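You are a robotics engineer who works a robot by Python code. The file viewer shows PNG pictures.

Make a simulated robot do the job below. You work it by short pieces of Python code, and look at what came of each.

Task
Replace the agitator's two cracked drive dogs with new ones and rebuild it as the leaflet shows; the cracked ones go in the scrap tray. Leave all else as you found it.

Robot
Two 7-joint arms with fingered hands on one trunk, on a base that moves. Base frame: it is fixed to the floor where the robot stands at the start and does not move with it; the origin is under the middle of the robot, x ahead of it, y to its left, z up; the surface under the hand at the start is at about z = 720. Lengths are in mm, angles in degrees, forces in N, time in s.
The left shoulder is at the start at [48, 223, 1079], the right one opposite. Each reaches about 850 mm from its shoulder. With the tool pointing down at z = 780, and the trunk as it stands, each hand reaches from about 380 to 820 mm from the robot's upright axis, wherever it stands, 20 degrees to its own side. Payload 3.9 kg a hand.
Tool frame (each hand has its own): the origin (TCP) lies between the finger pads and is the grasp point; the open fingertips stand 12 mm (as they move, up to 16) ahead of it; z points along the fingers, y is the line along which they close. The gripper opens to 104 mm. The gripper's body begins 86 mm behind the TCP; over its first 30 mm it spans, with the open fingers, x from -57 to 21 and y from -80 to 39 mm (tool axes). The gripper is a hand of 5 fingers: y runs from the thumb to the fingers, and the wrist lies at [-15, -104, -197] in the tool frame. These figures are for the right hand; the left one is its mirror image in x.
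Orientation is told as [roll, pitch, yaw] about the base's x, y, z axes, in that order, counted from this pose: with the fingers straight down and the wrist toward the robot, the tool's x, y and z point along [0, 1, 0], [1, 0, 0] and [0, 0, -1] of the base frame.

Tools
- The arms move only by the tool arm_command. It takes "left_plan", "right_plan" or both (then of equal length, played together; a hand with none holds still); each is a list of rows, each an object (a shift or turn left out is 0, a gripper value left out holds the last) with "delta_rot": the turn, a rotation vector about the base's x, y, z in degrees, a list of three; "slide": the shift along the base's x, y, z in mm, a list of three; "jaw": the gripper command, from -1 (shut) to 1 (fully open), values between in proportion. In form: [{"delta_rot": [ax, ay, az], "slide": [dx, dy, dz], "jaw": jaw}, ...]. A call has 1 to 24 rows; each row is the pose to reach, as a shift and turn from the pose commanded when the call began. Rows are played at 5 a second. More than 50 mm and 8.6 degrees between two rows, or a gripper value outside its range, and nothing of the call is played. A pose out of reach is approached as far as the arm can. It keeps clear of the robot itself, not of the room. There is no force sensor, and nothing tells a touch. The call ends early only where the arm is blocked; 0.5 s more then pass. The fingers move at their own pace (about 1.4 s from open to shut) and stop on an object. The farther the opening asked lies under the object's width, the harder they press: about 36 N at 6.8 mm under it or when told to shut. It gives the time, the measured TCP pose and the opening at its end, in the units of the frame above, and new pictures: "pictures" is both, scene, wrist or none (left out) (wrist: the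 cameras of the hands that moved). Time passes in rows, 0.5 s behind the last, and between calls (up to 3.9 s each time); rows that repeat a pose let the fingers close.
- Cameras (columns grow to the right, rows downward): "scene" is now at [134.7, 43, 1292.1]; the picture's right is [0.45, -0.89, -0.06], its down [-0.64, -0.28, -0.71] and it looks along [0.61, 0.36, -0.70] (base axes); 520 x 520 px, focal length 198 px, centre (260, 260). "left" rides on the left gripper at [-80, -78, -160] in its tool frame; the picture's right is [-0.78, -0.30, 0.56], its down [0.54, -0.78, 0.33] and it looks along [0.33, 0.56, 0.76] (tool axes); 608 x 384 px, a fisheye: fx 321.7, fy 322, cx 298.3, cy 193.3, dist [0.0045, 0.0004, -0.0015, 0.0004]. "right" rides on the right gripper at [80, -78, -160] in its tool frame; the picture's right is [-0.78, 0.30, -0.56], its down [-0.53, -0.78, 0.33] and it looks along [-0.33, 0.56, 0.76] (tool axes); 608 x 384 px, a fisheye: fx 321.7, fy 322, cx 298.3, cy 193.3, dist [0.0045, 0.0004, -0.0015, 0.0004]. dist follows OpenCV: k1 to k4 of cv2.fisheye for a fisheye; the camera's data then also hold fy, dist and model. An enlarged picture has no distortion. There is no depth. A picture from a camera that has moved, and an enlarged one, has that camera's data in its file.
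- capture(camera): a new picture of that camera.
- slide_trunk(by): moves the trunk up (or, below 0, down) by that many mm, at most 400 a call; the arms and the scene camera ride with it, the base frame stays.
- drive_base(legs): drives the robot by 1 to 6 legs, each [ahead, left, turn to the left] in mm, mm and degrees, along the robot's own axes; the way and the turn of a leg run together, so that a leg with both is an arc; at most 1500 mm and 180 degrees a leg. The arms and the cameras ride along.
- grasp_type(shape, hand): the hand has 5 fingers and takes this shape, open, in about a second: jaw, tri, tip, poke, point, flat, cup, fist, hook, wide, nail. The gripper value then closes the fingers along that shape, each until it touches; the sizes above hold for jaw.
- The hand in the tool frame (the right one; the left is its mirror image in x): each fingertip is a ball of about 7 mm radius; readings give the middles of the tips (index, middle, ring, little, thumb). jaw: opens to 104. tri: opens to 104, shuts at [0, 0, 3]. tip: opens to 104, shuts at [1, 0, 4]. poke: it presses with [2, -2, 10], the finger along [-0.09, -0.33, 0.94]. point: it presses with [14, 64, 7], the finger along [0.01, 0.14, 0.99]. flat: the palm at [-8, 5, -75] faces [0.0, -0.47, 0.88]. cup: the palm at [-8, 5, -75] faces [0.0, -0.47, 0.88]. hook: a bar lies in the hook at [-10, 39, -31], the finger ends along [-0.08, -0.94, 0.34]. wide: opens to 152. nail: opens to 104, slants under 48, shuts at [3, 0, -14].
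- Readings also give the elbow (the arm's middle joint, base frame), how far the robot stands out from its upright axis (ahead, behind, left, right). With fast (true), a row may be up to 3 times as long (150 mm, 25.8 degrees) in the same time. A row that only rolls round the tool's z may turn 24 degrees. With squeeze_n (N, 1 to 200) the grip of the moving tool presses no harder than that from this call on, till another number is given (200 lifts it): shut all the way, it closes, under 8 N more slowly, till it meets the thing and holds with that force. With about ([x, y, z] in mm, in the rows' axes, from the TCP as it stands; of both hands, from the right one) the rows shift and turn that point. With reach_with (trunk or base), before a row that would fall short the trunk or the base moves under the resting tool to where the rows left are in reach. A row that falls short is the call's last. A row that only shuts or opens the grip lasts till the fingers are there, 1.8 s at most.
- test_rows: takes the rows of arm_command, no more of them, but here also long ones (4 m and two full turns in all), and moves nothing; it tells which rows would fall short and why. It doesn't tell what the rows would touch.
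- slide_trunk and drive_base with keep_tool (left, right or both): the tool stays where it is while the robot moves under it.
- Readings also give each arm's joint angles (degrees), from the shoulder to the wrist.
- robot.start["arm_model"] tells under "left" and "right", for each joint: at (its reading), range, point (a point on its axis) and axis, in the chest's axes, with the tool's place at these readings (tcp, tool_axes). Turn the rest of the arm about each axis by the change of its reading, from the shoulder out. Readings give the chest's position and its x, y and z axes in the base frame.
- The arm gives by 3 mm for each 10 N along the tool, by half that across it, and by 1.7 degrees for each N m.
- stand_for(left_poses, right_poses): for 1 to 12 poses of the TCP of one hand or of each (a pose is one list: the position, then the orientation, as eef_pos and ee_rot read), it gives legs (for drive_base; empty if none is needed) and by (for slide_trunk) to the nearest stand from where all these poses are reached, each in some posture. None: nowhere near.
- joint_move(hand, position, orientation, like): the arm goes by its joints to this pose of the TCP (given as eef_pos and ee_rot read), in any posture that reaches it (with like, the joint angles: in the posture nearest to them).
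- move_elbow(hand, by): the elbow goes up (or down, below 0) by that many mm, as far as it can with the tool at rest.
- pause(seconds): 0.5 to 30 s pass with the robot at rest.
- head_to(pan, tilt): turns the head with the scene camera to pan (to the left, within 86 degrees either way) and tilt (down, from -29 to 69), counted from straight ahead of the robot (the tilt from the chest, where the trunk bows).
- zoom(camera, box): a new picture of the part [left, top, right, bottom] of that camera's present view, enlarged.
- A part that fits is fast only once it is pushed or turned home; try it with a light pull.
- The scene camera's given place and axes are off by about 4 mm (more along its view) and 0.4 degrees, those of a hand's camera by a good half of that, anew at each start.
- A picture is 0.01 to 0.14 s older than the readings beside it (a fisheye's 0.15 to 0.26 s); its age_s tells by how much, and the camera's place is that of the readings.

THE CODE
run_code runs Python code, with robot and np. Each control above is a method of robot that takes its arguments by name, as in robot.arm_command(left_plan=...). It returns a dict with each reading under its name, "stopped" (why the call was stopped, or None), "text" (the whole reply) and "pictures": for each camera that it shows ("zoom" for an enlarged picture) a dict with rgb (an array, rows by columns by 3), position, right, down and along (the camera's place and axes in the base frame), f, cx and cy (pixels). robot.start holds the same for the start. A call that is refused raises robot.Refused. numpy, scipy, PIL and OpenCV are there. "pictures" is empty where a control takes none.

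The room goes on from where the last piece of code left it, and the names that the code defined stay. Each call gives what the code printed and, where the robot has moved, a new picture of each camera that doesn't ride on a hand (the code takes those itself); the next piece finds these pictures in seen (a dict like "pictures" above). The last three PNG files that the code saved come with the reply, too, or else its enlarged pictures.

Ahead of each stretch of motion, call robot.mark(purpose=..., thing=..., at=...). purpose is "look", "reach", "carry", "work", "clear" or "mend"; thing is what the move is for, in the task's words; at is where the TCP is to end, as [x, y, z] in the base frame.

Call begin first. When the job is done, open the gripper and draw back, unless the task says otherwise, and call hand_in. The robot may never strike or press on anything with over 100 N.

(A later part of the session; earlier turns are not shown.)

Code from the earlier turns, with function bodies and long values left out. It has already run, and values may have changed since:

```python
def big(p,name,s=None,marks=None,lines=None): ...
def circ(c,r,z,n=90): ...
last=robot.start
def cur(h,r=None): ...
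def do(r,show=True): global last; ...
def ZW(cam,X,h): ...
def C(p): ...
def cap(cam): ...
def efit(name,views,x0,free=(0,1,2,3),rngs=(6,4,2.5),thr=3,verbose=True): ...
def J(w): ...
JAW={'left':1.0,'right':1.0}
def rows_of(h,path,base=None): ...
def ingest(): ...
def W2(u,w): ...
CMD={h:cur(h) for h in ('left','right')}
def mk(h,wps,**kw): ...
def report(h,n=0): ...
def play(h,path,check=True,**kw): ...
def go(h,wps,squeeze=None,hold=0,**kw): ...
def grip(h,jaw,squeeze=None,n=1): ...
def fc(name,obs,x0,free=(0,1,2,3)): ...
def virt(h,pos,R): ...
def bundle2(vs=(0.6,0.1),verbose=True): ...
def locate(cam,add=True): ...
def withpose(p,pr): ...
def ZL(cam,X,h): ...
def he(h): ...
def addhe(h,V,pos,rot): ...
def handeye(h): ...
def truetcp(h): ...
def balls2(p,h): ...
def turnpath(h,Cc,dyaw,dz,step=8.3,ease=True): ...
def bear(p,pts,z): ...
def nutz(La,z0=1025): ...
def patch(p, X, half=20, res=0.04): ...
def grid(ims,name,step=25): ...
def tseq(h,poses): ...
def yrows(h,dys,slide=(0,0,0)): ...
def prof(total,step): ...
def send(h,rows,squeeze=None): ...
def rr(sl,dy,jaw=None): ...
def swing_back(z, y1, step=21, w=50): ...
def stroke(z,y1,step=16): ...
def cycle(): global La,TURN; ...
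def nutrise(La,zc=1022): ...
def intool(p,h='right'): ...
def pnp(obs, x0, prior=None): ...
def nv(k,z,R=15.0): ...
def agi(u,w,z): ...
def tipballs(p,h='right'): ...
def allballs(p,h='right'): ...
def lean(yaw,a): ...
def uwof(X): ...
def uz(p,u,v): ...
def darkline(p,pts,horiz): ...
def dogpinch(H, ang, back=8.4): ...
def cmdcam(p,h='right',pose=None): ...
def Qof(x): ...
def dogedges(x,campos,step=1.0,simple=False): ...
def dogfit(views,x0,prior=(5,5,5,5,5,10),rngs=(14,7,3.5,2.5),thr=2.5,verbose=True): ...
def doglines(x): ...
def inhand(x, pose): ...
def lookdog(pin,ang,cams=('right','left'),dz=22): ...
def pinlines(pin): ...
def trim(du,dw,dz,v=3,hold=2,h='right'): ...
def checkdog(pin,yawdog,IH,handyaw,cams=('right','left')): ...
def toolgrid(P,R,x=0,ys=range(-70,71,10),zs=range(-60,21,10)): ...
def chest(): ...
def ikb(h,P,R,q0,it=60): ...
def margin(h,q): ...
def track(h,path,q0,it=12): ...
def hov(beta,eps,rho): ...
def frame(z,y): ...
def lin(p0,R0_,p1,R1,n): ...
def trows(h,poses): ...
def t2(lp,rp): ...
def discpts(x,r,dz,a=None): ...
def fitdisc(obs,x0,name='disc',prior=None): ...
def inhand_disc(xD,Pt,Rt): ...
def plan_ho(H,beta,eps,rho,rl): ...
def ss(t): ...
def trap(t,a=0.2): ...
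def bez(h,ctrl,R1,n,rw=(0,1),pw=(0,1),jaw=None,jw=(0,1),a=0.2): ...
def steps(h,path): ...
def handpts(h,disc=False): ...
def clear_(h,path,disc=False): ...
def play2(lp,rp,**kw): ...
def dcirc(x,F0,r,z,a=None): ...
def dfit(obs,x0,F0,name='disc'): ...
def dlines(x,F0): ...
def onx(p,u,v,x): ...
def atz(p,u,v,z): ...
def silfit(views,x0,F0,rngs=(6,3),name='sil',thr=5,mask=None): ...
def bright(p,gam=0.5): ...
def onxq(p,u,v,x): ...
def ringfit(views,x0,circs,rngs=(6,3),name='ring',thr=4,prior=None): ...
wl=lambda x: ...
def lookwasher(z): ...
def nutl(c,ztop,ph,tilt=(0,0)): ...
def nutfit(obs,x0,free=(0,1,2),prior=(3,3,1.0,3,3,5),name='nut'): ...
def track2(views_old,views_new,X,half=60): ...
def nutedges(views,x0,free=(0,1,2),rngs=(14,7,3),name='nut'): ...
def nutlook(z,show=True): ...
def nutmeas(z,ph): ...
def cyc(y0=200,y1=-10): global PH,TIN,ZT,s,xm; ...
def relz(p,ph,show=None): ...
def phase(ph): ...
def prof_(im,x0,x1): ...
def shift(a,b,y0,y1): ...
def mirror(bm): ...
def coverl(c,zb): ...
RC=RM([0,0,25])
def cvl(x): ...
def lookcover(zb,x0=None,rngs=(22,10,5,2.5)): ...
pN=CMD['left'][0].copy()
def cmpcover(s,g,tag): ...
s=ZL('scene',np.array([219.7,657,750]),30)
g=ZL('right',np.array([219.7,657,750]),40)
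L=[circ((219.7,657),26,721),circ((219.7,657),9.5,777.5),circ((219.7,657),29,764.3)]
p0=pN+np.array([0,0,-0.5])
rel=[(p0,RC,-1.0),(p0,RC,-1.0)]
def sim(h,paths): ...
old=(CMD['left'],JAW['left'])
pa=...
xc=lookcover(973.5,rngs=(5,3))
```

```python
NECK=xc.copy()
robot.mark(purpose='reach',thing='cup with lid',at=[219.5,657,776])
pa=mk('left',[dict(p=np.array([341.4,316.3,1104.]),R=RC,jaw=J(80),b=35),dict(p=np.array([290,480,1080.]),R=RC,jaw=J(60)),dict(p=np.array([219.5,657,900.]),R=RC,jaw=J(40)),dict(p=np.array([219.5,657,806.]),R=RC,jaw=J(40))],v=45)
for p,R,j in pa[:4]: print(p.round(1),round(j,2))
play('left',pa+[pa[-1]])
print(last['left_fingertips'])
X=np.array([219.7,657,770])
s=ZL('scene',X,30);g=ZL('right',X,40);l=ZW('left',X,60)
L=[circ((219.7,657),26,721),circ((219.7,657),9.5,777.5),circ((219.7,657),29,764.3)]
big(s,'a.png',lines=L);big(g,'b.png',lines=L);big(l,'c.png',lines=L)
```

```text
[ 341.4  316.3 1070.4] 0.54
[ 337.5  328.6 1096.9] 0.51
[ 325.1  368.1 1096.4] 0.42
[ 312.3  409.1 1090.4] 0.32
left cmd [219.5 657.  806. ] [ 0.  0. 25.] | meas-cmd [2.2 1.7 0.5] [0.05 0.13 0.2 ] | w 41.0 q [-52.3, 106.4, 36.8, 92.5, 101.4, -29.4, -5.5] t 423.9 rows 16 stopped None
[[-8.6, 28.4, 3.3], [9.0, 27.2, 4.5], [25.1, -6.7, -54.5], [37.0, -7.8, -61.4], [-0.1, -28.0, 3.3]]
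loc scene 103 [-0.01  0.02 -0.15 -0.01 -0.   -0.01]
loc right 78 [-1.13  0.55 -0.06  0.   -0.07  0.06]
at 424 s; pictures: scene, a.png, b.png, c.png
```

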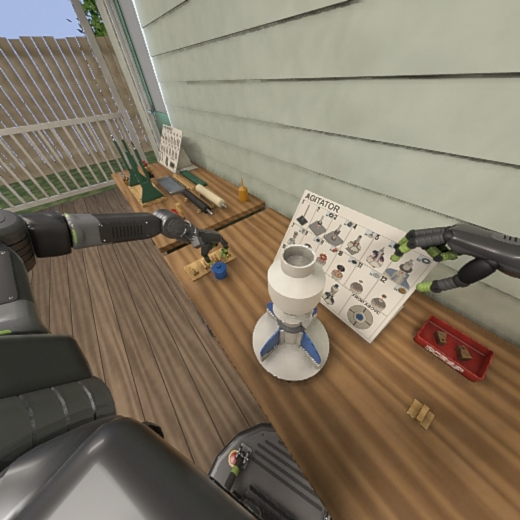

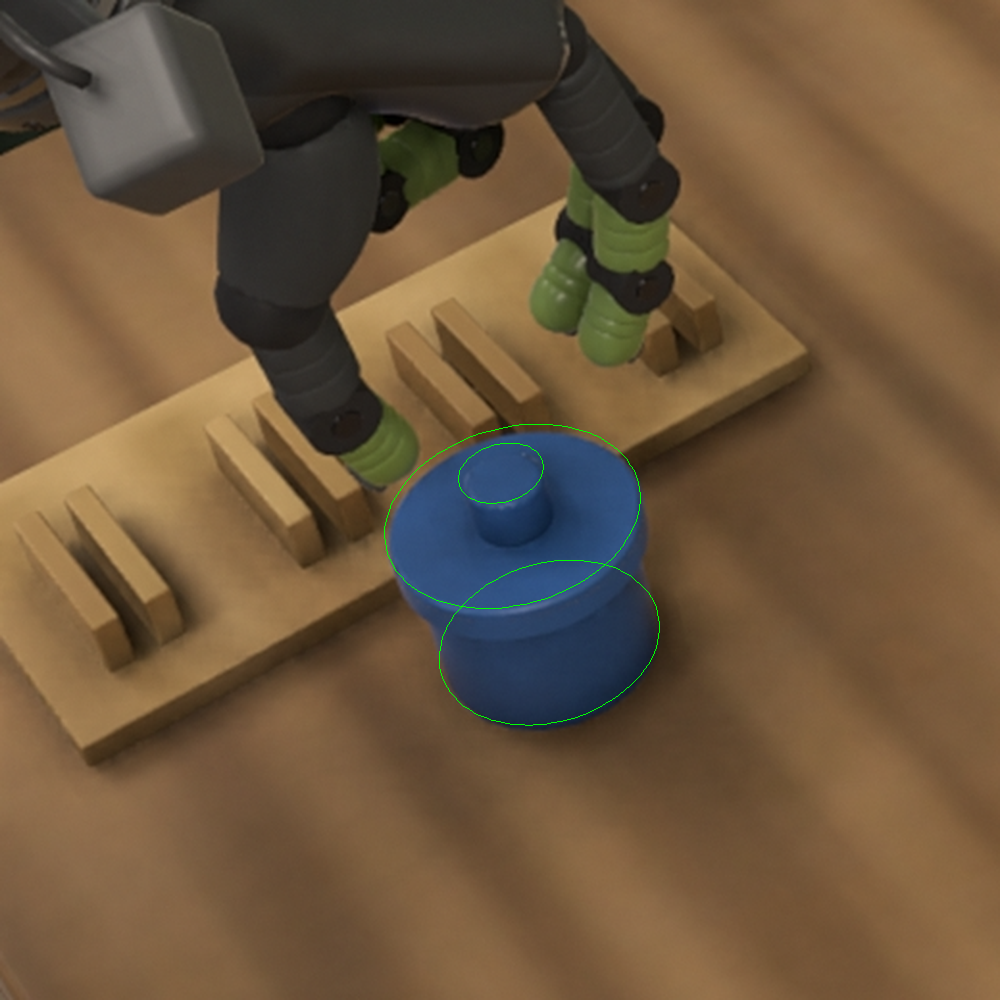

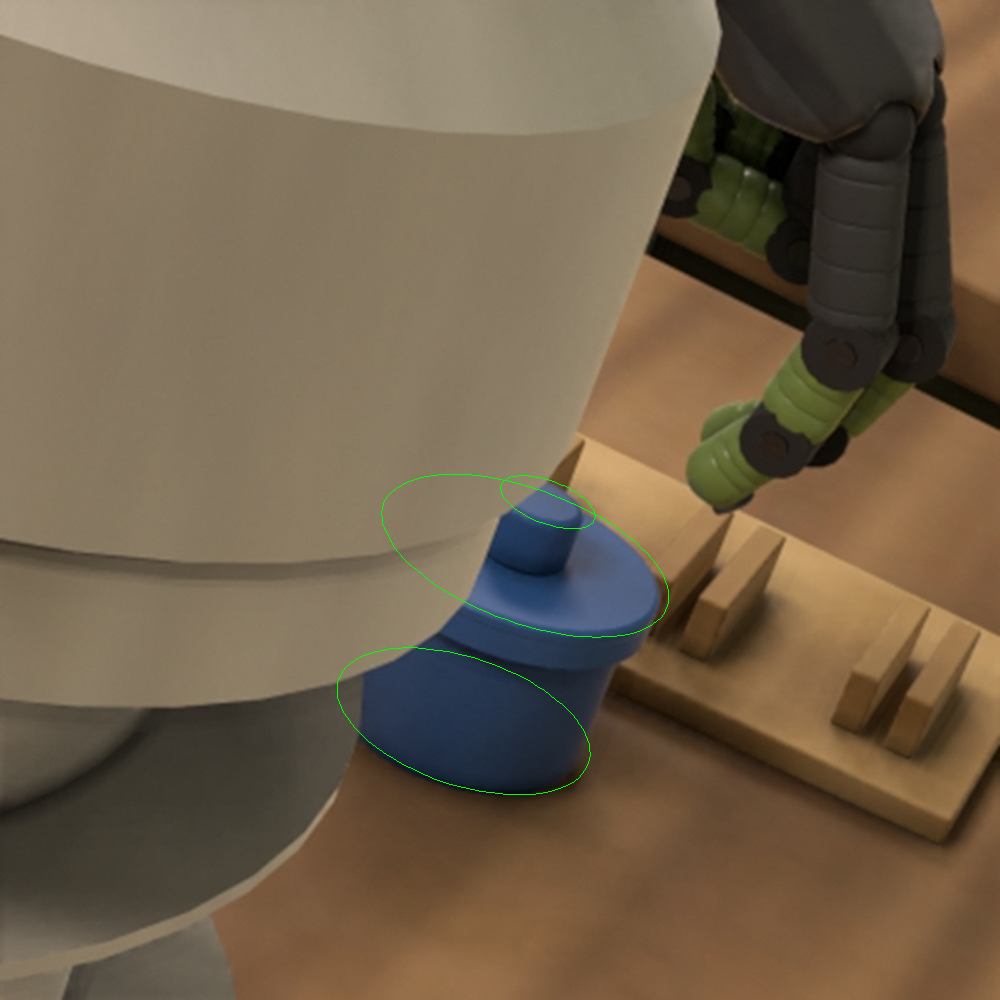

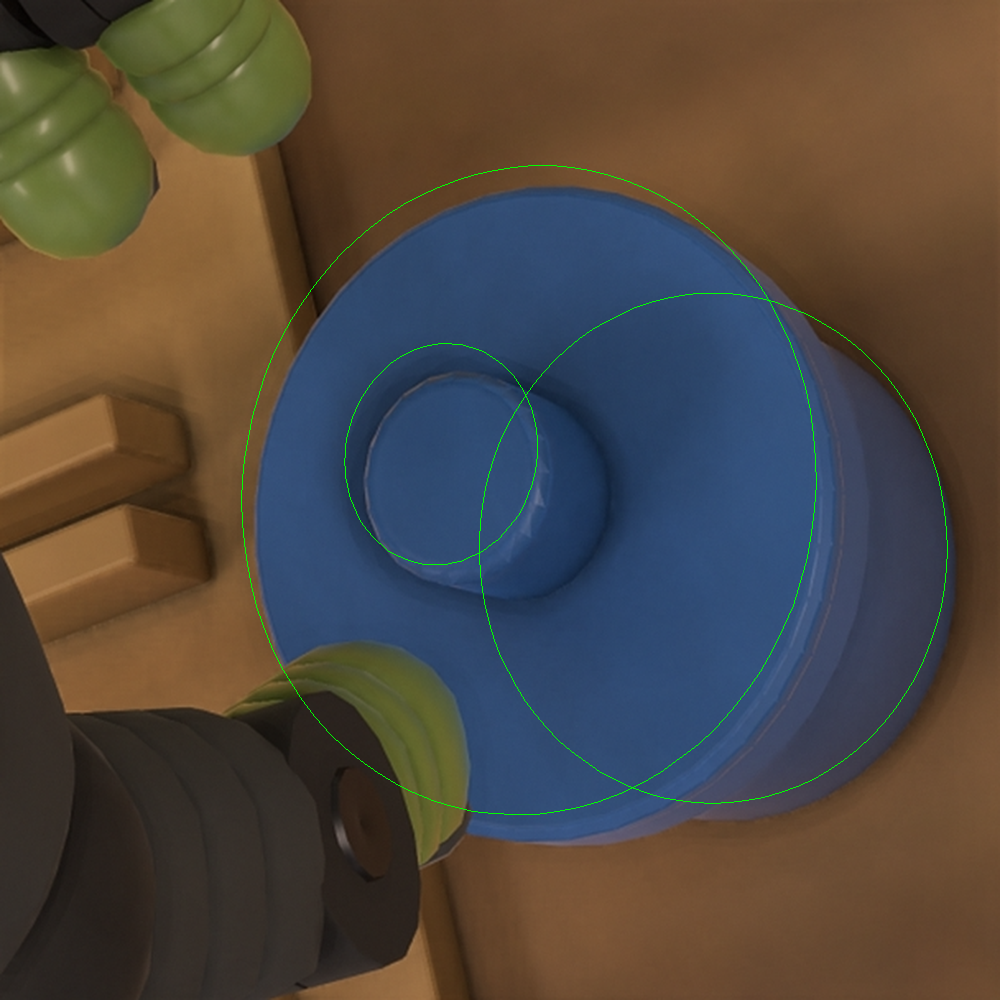

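```python
a=efit('lid far L',[(l,[(110,250)])],[218,655.5,763.5,29.3],free=(0,1),rngs=(25,10,4))
b=efit('lid far+near L',[(l,[(100,260),(-60,60)])],[*a[:2],763.5,29.3],free=(0,1,3),rngs=(8,4))
k=efit('knob top L',[(l,[(110,250)])],[*a[:2],777,9],free=(0,1),rngs=(10,4))
k2=efit('knob base L',[(l,[(-70,70)])],[*a[:2],764.3,9],free=(0,1),rngs=(10,4))
c=efit('cup base L',[(l,[(-60,60)])],[*a[:2],722,26],free=(0,1),rngs=(10,4))
d=efit('lid S+R',[(s,[(100,260)]),(g,[(100,260)])],[*a[:2],763.5,29.3],free=(0,1),rngs=(12,6,3))
print(cur('left')[0])
L=[circ(b,26,721),circ(b,9,777.5),circ(b,9,764.3),circ(b,b[3],763.5)]
big(s,'a.png',lines=L);big(g,'b.png',lines=L);big(l,'c.png',lines=L)
```

```text
lid far L [217.56 655.55 763.5   29.3 ] n [40] med px 0.27
lid far+near L [217.73 655.86 763.5   29.01] n [84] med px 0.42
knob top L [217.72 655.72 777.     9.  ] n [47] med px 0.22
knob base L [217.43 656.3  764.3    9.  ] n [42] med px 0.37
cup base L [217.61 656.05 722.    26.  ] n [41] med px 0.5
lid S+R [219.73 654.46 763.5   29.3 ] n [54, 19] med px 0.48
[221.7 658.7 806.5]
at 424 s; pictures: a.png, b.png, c.png
```

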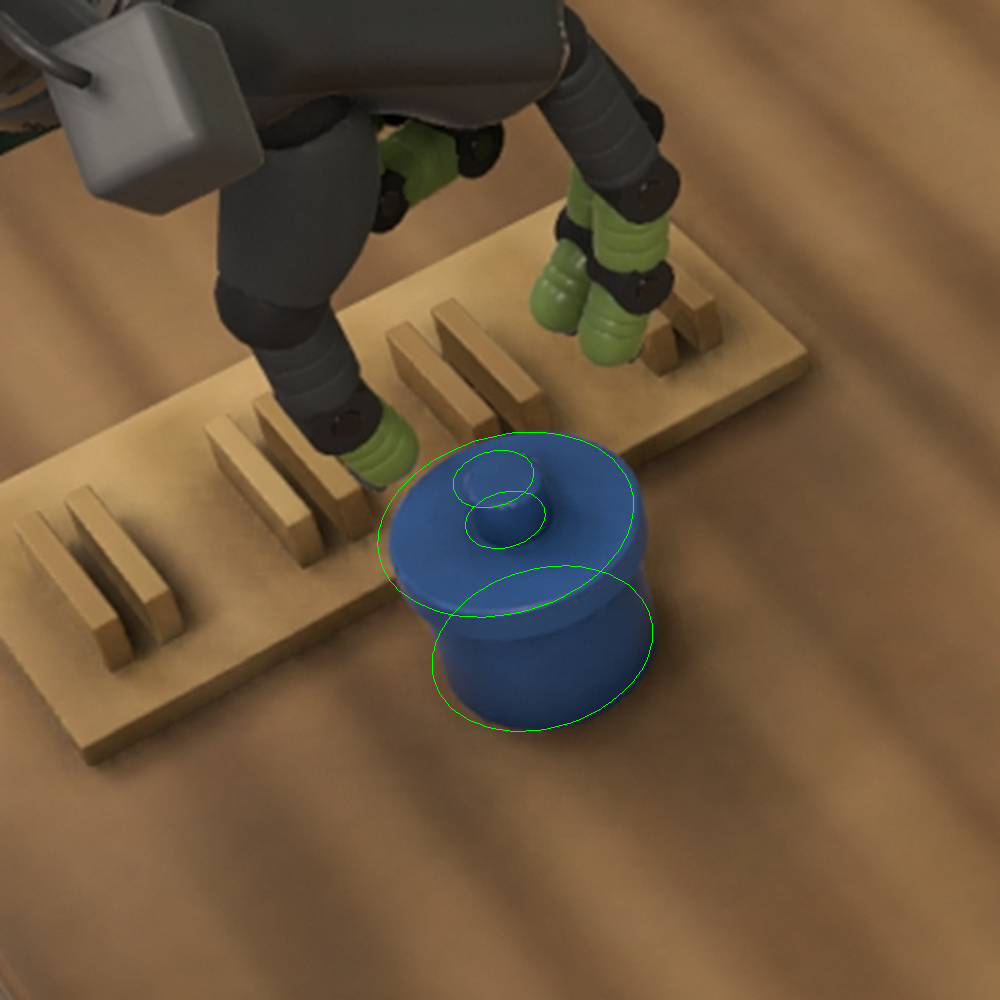

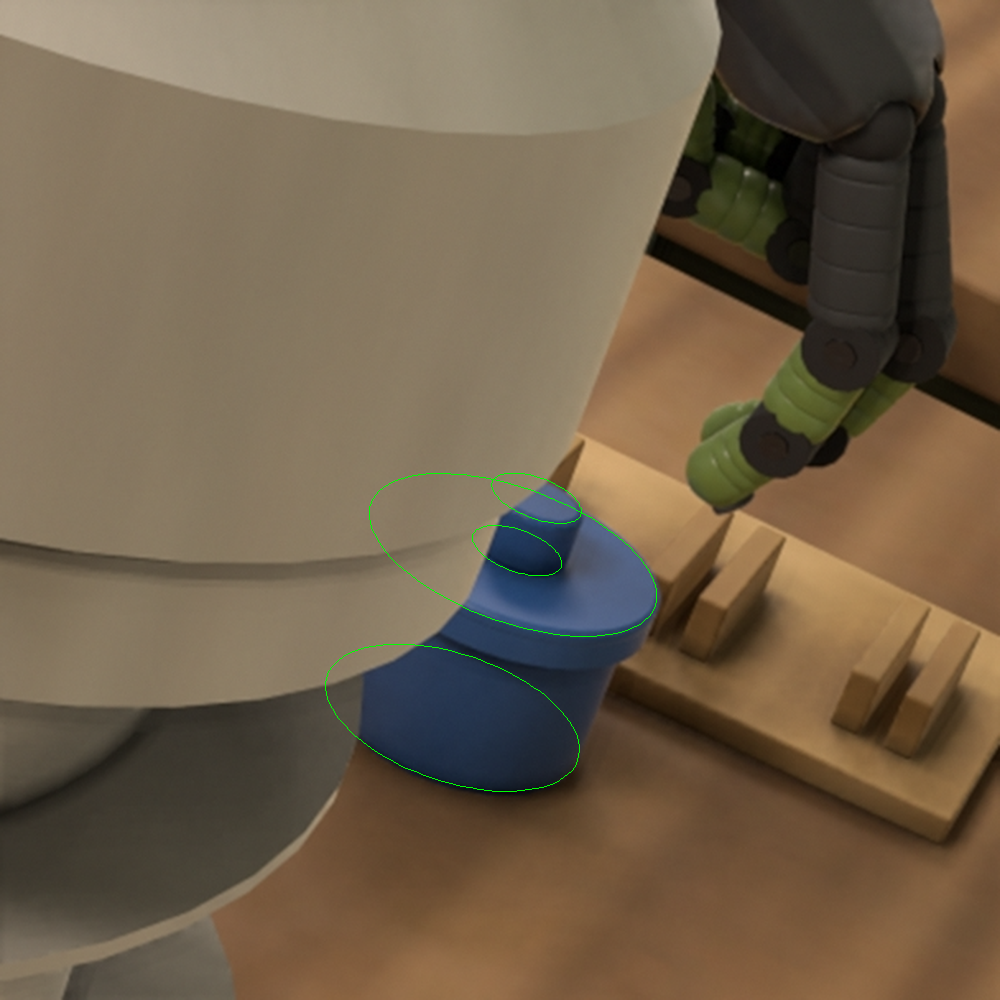

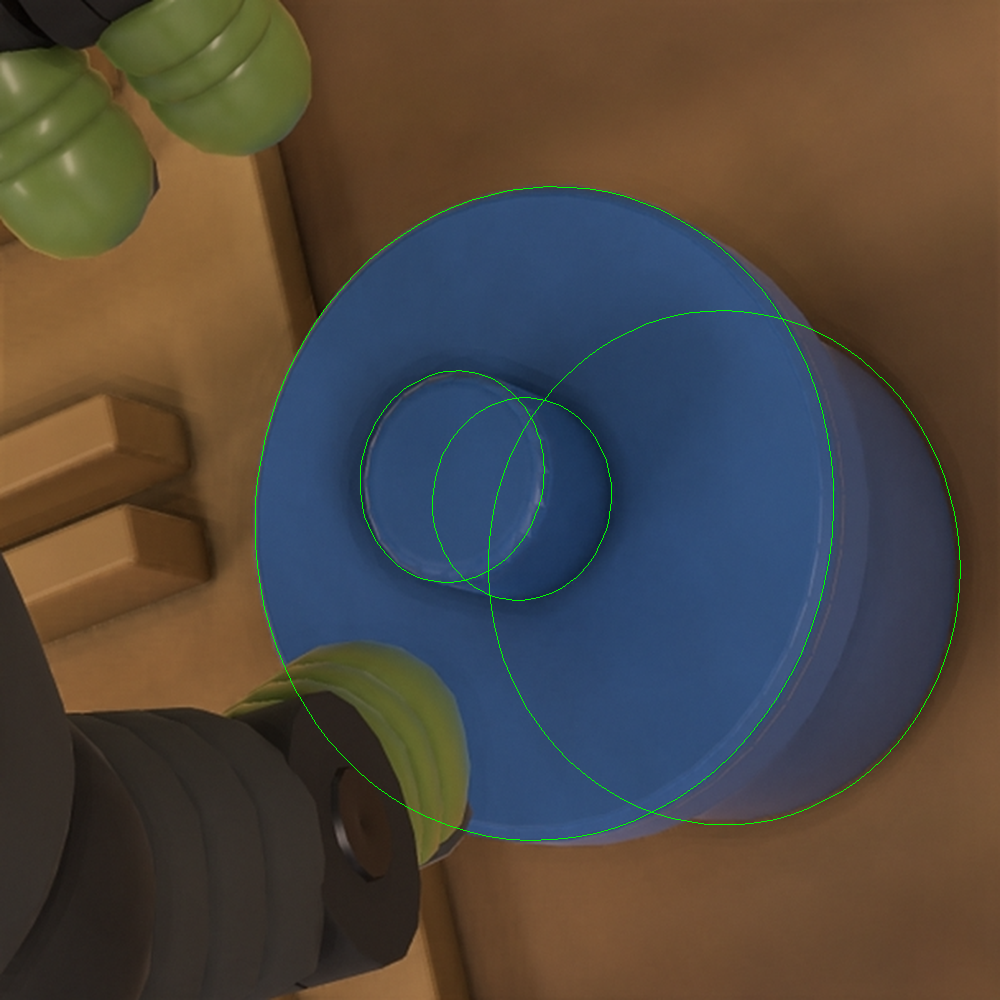

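```python
pk=np.array([215.2,654.2,776.3])
go('left',[dict(p=pk+[0,0,12],R=RC,jaw=J(36),b=8),dict(p=pk,R=RC,jaw=J(34))],v=14,v0=8,v1=4,hold=1)
X=np.array([218,656,770])
s=ZL('scene',X,30);g=ZL('right',X,40);l=ZW('left',X,60)
b=efit('lid L',[(l,[(100,260),(-60,60)])],[217.7,655.8,763.5,29.0],free=(0,1),rngs=(16,8,4))
b2=efit('lid L z',[(l,[(100,260),(-60,60)])],b,free=(0,1,2),rngs=(8,4))
k=efit('knob top L',[(l,[(110,250)])],[*b[:2],777,9],free=(0,1),rngs=(10,4))
P,Rr=cur('left');print(P,'knob in tool',Rr.T@(np.r_[b[:2],776]-P))
L=[circ(b,26,721),circ(b,9,777.5),circ(b,9,764.3),circ(b,b[3],763.5)]
big(s,'a.png');big(g,'b.png');big(l,'c.png',lines=L)
```

```text
left cmd [215.2 654.2 776.3] [ 0.  0. 25.] | meas-cmd [0.4 3.2 0.2] [0.05 0.13 0.2 ] | w 34.6 q [-57.7, 107.8, 35.7, 90.9, 103.3, -23.6, -7.7] t 425.2 rows 4 stopped None
loc scene 104 [ 0.03 -0.1  -0.23 -0.   -0.01 -0.01]
loc right 78 [-1.27  0.51 -0.14  0.01 -0.09  0.08]
lid L [216.84 656.68 763.5   29.  ] n [77] med px 1.39
lid L z [217.03 657.5  762.24  29.  ] n [77] med px 0.8
knob top L [216.74 656.46 777.     9.  ] n [47] med px 0.24
[215.6 657.4 776.5] knob in tool [-1.18  0.82  0.5 ]
at 425 s; pictures: scene, a.png, b.png, c.png
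```

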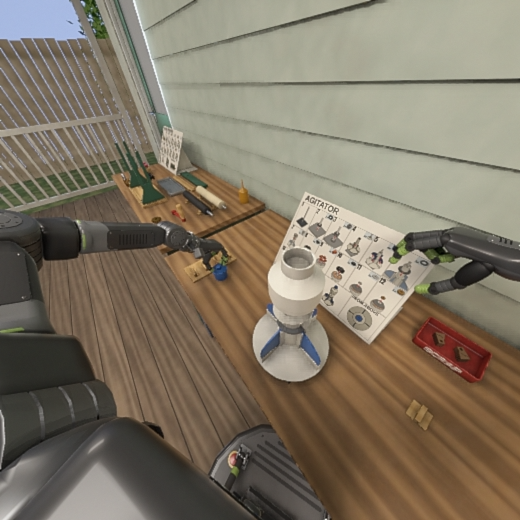

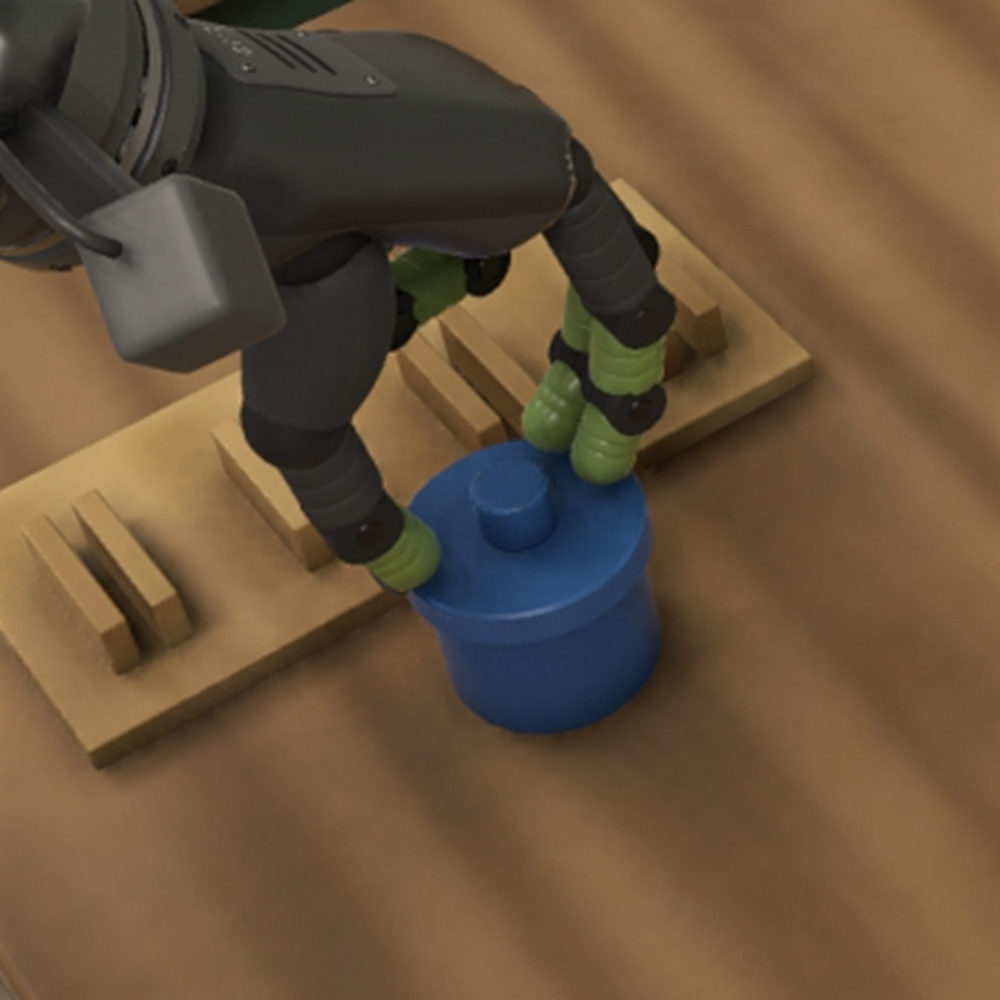

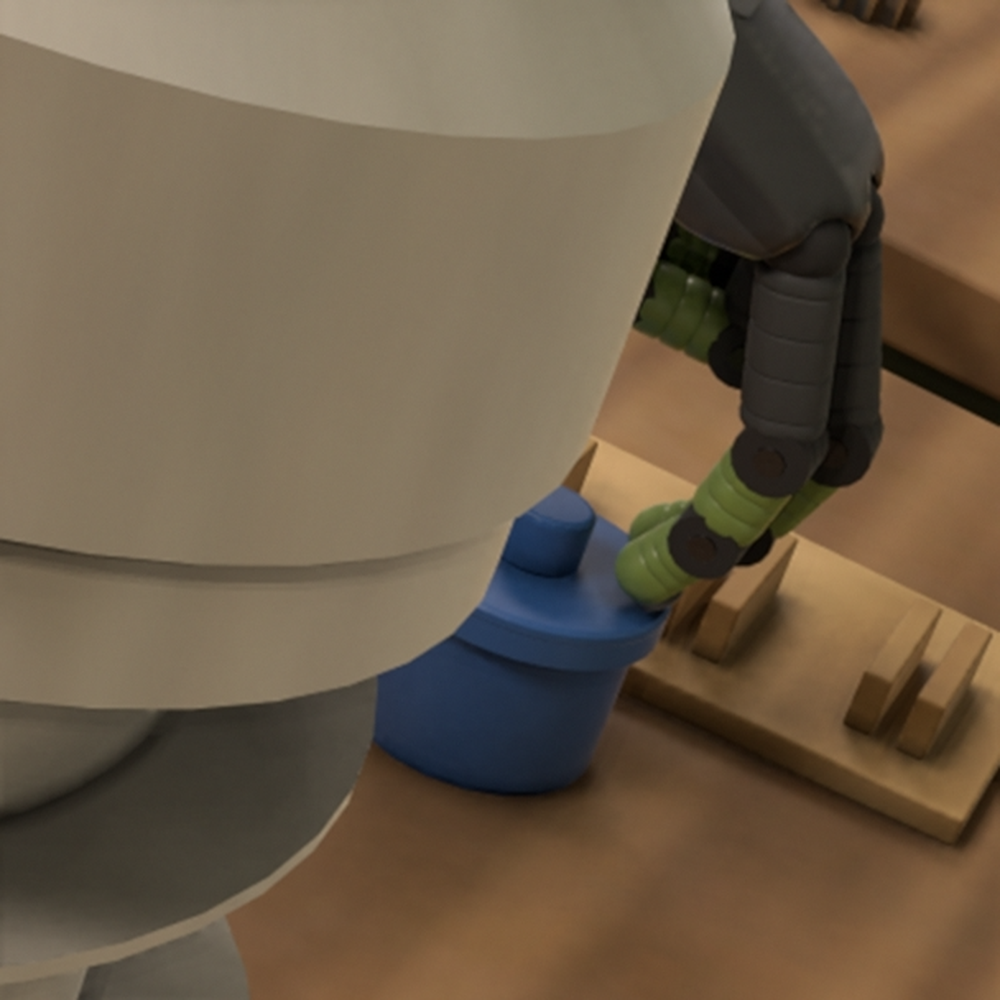

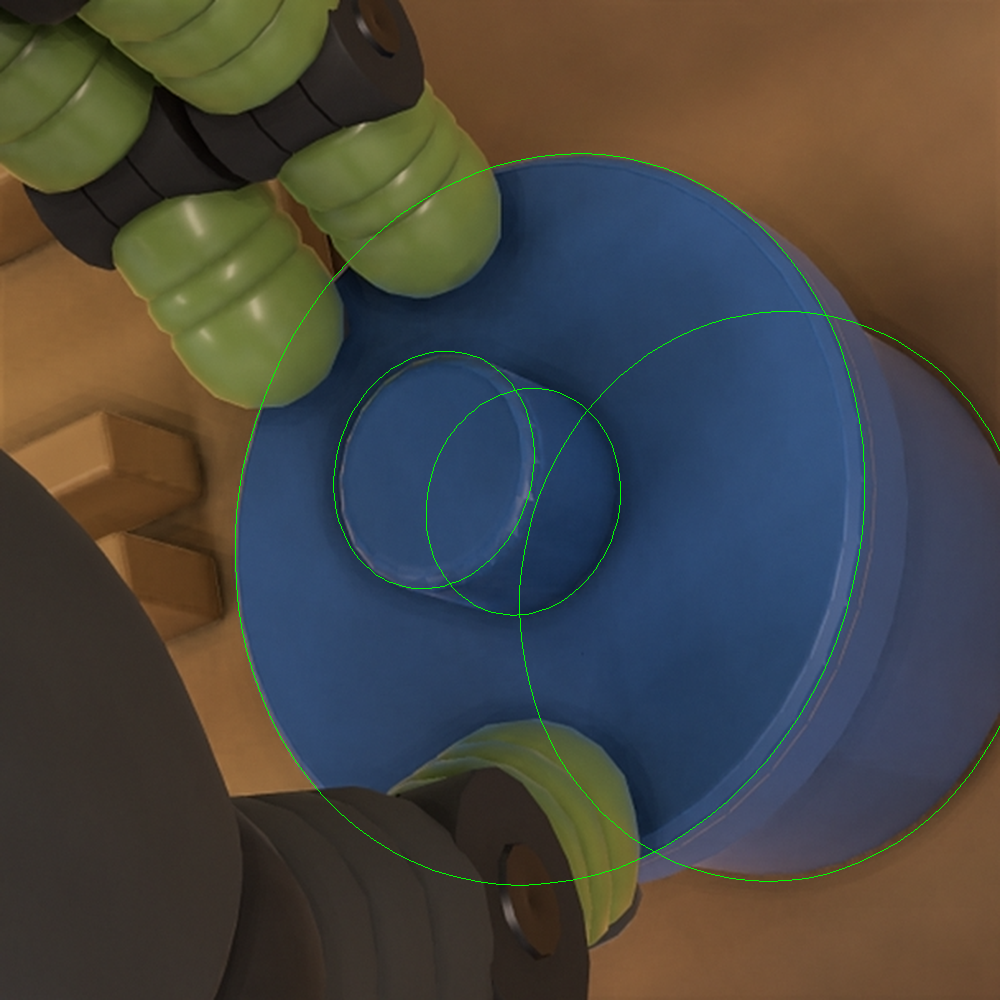

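```python
pk2=pk+np.array([0.3,-0.6,0])
play('left',[(pk2,RC,J(24))],squeeze_n=10)
grip('left',-1,squeeze=10,n=3)
X=np.array([218,656,770])
s=ZL('scene',X,30);l=ZW('left',X,60)
b=efit('lid L',[(l,[(100,260),(-60,60)])],[217,657,763.5,29.0],free=(0,1),rngs=(16,8,4))
P,Rr=cur('left');print(P,'lid in tool',Rr.T@(np.r_[b[:2],763.5]-P))
big(s,'a.png');big(l,'c.png',lines=[circ(b,26,721),circ(b,9,777.5),circ(b,b[3],763.5)])
lcup0=l
```

```text
left cmd [215.5 653.6 776.3] [ 0.  0. 25.] | meas-cmd [0.7 1.7 1.1] [0.05 0.13 0.2 ] | w 23.8 q [-57.5, 107.8, 35.4, 91.2, 102.7, -23.4, -6.9] t 426.4 rows 1 stopped None
left cmd [215.5 653.6 776.3] [ 0.  0. 25.] | meas-cmd [1.2 2.2 2.1] [0.05 0.13 0.2 ] | w 7.4 q [-57.4, 107.8, 35.5, 91.2, 102.8, -23.5, -7.0] t 427.8 rows 0 stopped None
  tips [[-8.5, 14.3, 3.6], [7.9, 8.0, 3.6], [24.1, -7.3, -57.9], [36.1, -8.2, -65.0], [-0.4, -11.8, 3.5]]
loc scene 104 [ 0.   -0.05 -0.19 -0.   -0.01 -0.01]
lid L [217.82 656.59 763.5   29.  ] n [61] med px 1.01
[216.7 655.8 778.4] lid in tool [ 0.21  1.38 14.9 ]
at 428 s; pictures: scene, a.png, c.png
```

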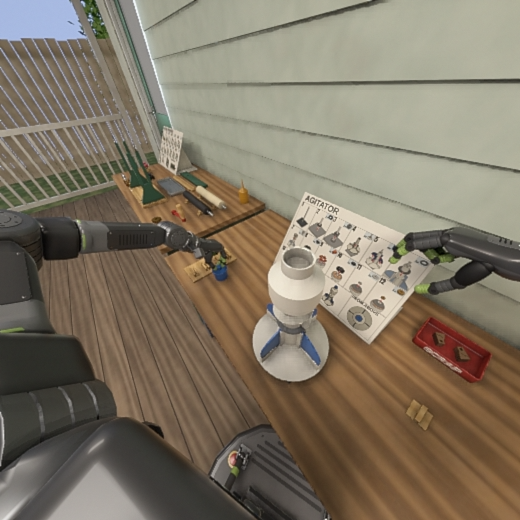

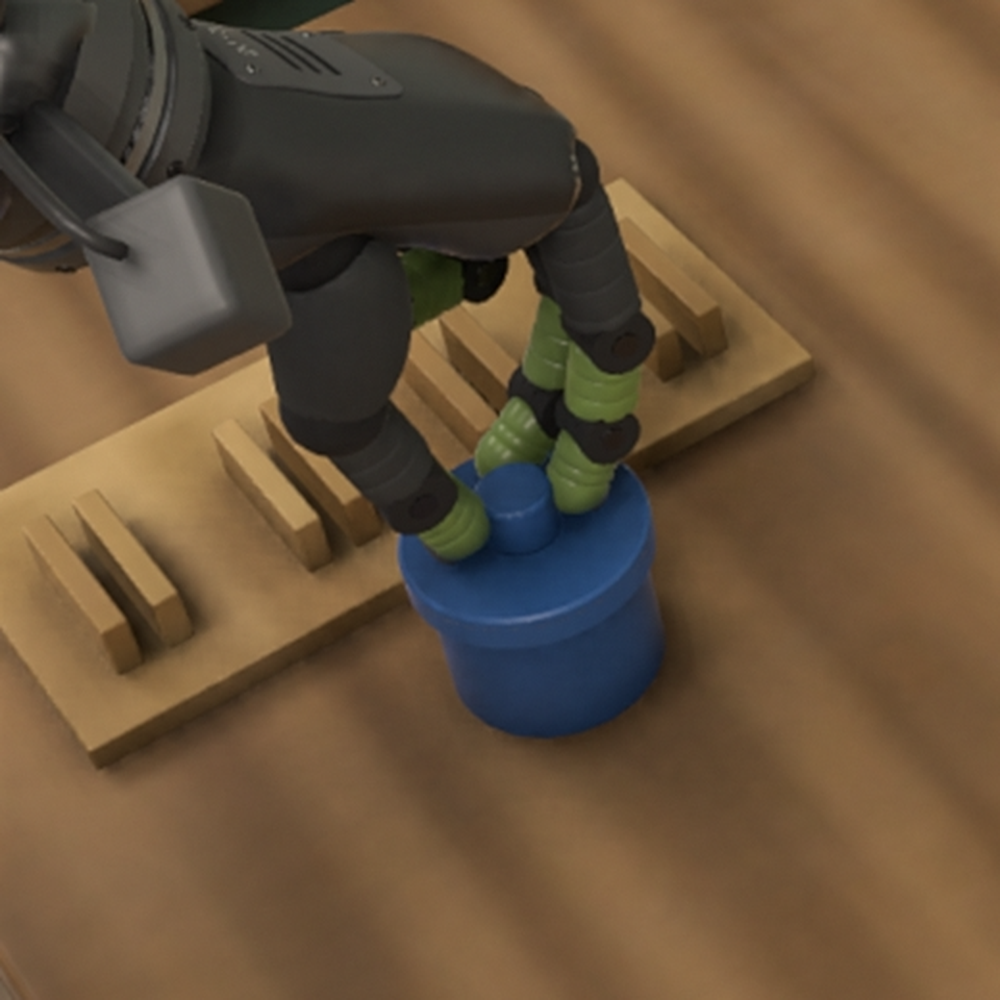

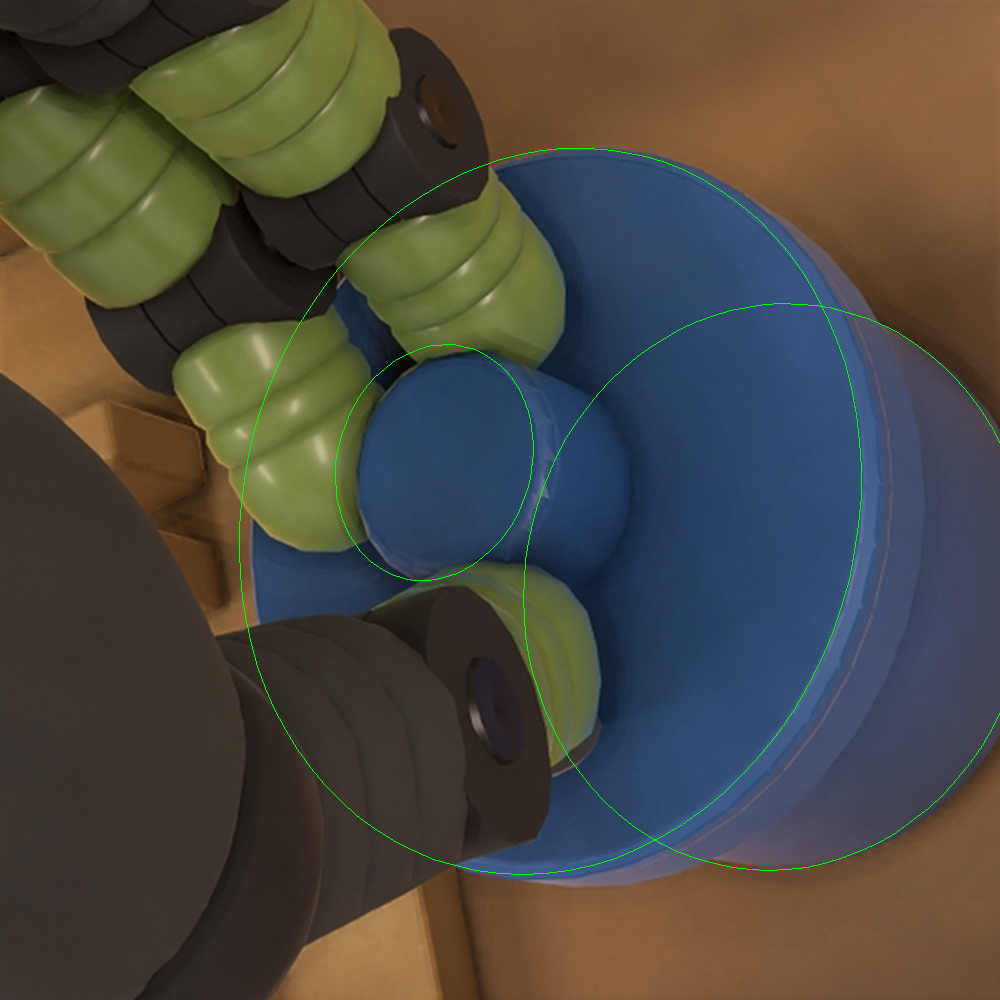

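```python
robot.mark(purpose='carry',thing='cup with lid',at=[344,315,1096])
play('left',[(pk2+[0,0,5],RC,-1.0),(pk2+[0,0,13],RC,-1.0)])
print(last['left_fingertips'])
X=np.array([218,656,782])
s=ZL('scene',X,30);l=ZW('left',X,70);g=ZL('right',X,40)
li=intool(l,'left')
xl=ringfit([li],[1,-2,-13.5,0,0],[(29.0,0,[(100,150),(230,260),(-60,60)]),(26,-41.5,[(-50,50)]),(8.7,13.3,[(100,260)])],rngs=(25,12,6,3),name='cup in tool')
big(s,'a.png');big(g,'b.png');big(li,'c.png',lines=[dcirc(xl,np.eye(3),29,0,np.linspace(0,6.3,90)),dcirc(xl,np.eye(3),26,-41.5,np.linspace(0,6.3,90)),dcirc(xl,np.eye(3),8.7,13.3,np.linspace(0,6.3,90))])
```

```text
left cmd [215.5 653.6 789.3] [ 0.  0. 25.] | meas-cmd [1.3 1.9 0.3] [0.05 0.13 0.2 ] | w 7.4 q [-55.1, 107.1, 35.4, 92.0, 102.0, -25.6, -6.3] t 428.7 rows 2 stopped None
[[-10.4, 14.6, 4.1], [9.1, 7.1, 3.3], [24.6, -5.6, -65.5], [36.6, -6.9, -69.2], [0.3, -10.8, 3.5]]
loc scene 104 [ 0.09 -0.05 -0.11 -0.01 -0.01 -0.  ]
loc right 78 [-1.46  0.21  0.02  0.03 -0.09  0.05]
cup in tool [  2.57  -2.68 -13.03   1.34   0.28] n [51, 34, 54] med 0.57
at 429 s; pictures: scene, a.png, b.png, c.png
```

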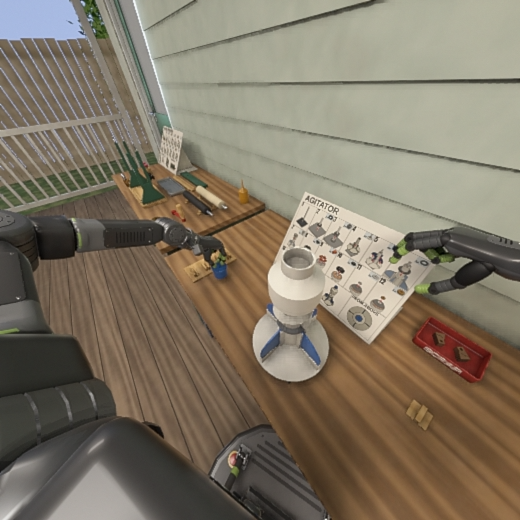

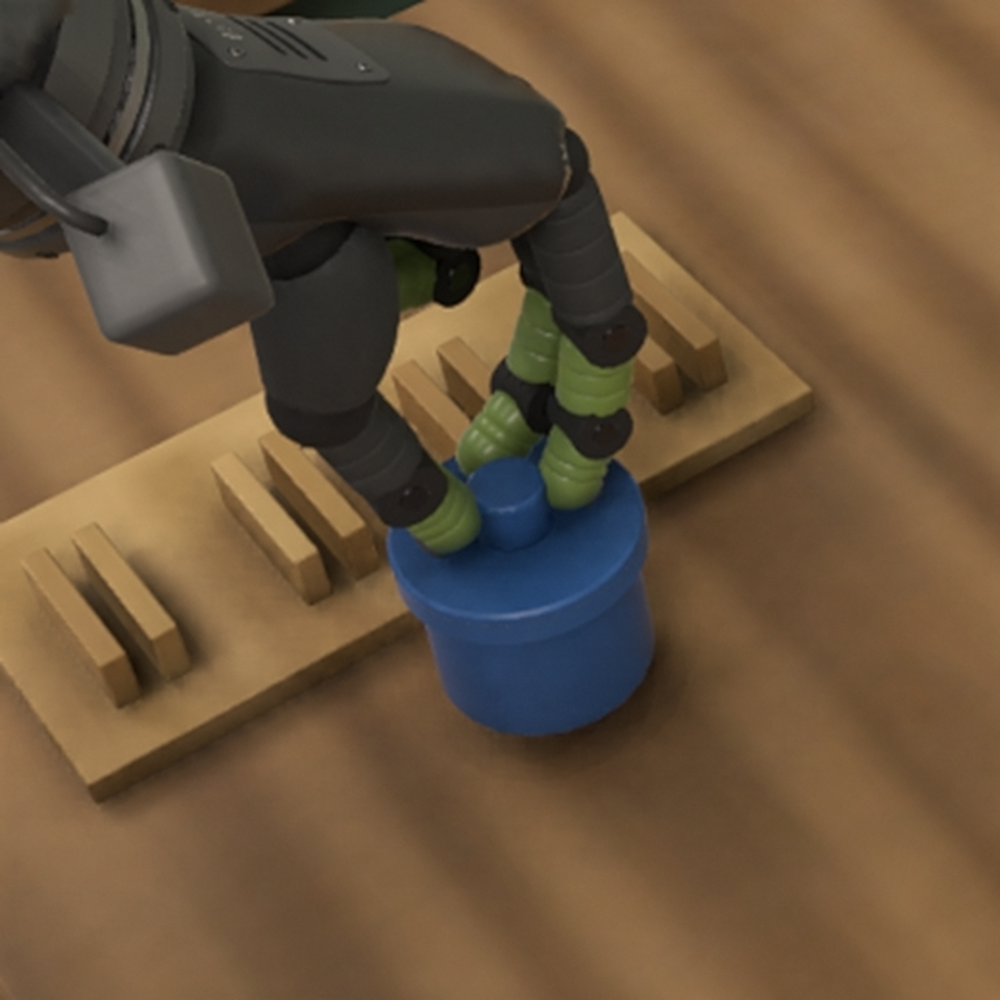

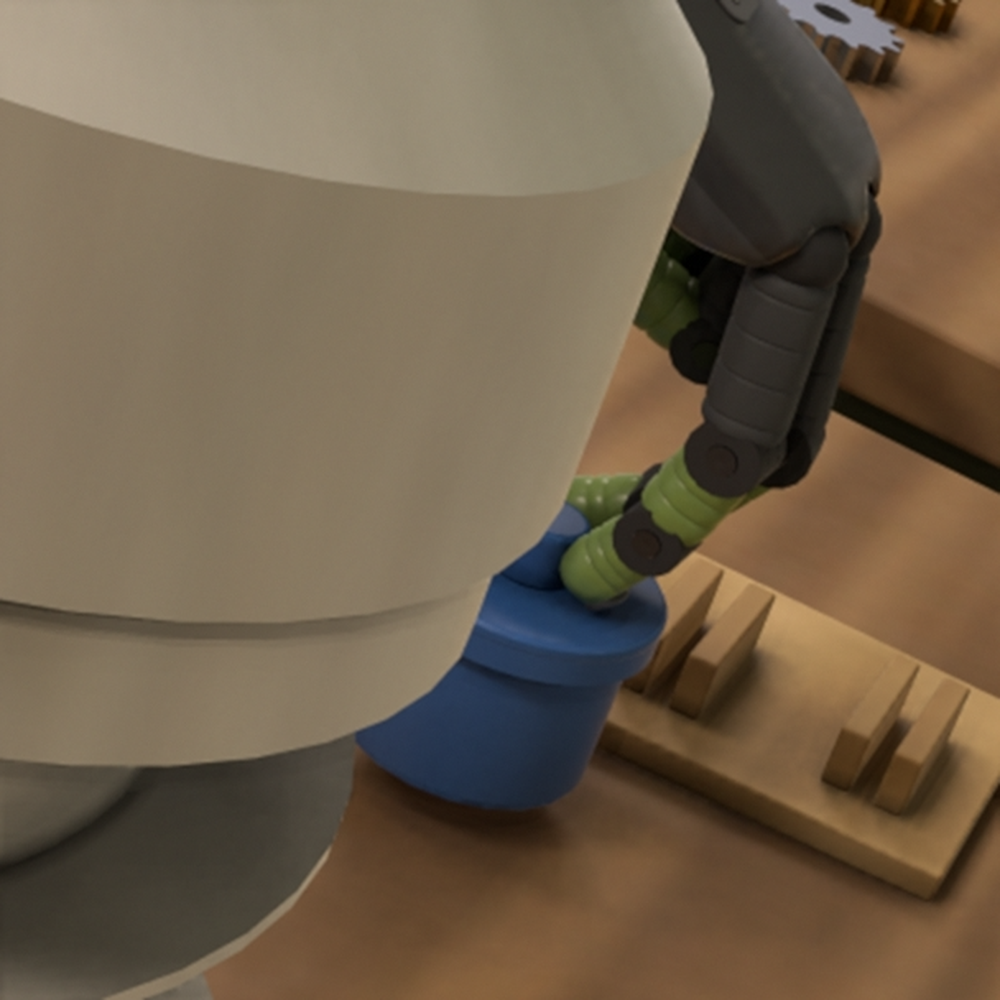

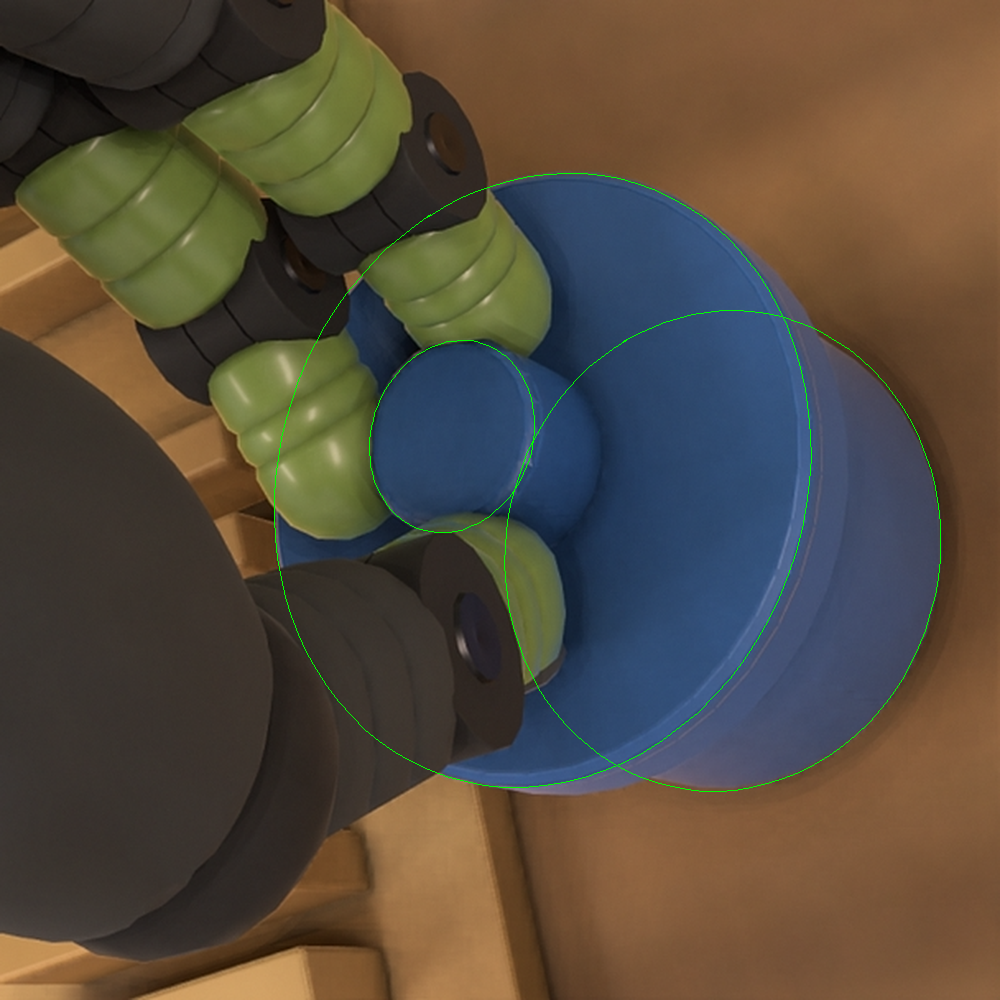

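```python
def cupin(x0,rngs=(12,6,3),show=None,half=70):
    P,Rr=cur('left');l=ZW('left',P+np.array([0,0,-8.]),half);li=intool(l,'left')
    x=ringfit([li],x0,[(29.0,0,[(100,150),(230,260),(-60,60)]),(26,-41.5,[(-50,50)]),(8.7,13.3,[(100,260)])],rngs=rngs,name='cup in tool')
    if show:
        t=np.linspace(0,6.3,90);big(li,show,lines=[dcirc(x,np.eye(3),29,0,t),dcirc(x,np.eye(3),26,-41.5,t),dcirc(x,np.eye(3),8.7,13.3,t)])
    return x
xl1=cupin(xl)
r=do(robot.pause(seconds=1.0),False);print(last['clock'],last['left_fingertips'])
xl2=cupin(xl1,show='c.png')
```

```text
cup in tool [  2.71  -2.54 -13.27   1.32   0.28] n [52, 34, 54] med 0.53
429.7 [[-10.4, 14.6, 4.1], [9.1, 7.1, 3.3], [24.1, -4.2, -66.0], [37.5, -6.4, -71.5], [0.3, -10.8, 3.5]]
cup in tool [  2.69  -2.61 -13.28   1.07   0.38] n [51, 34, 54] med 0.55
at 430 s; pictures: scene, c.png
```

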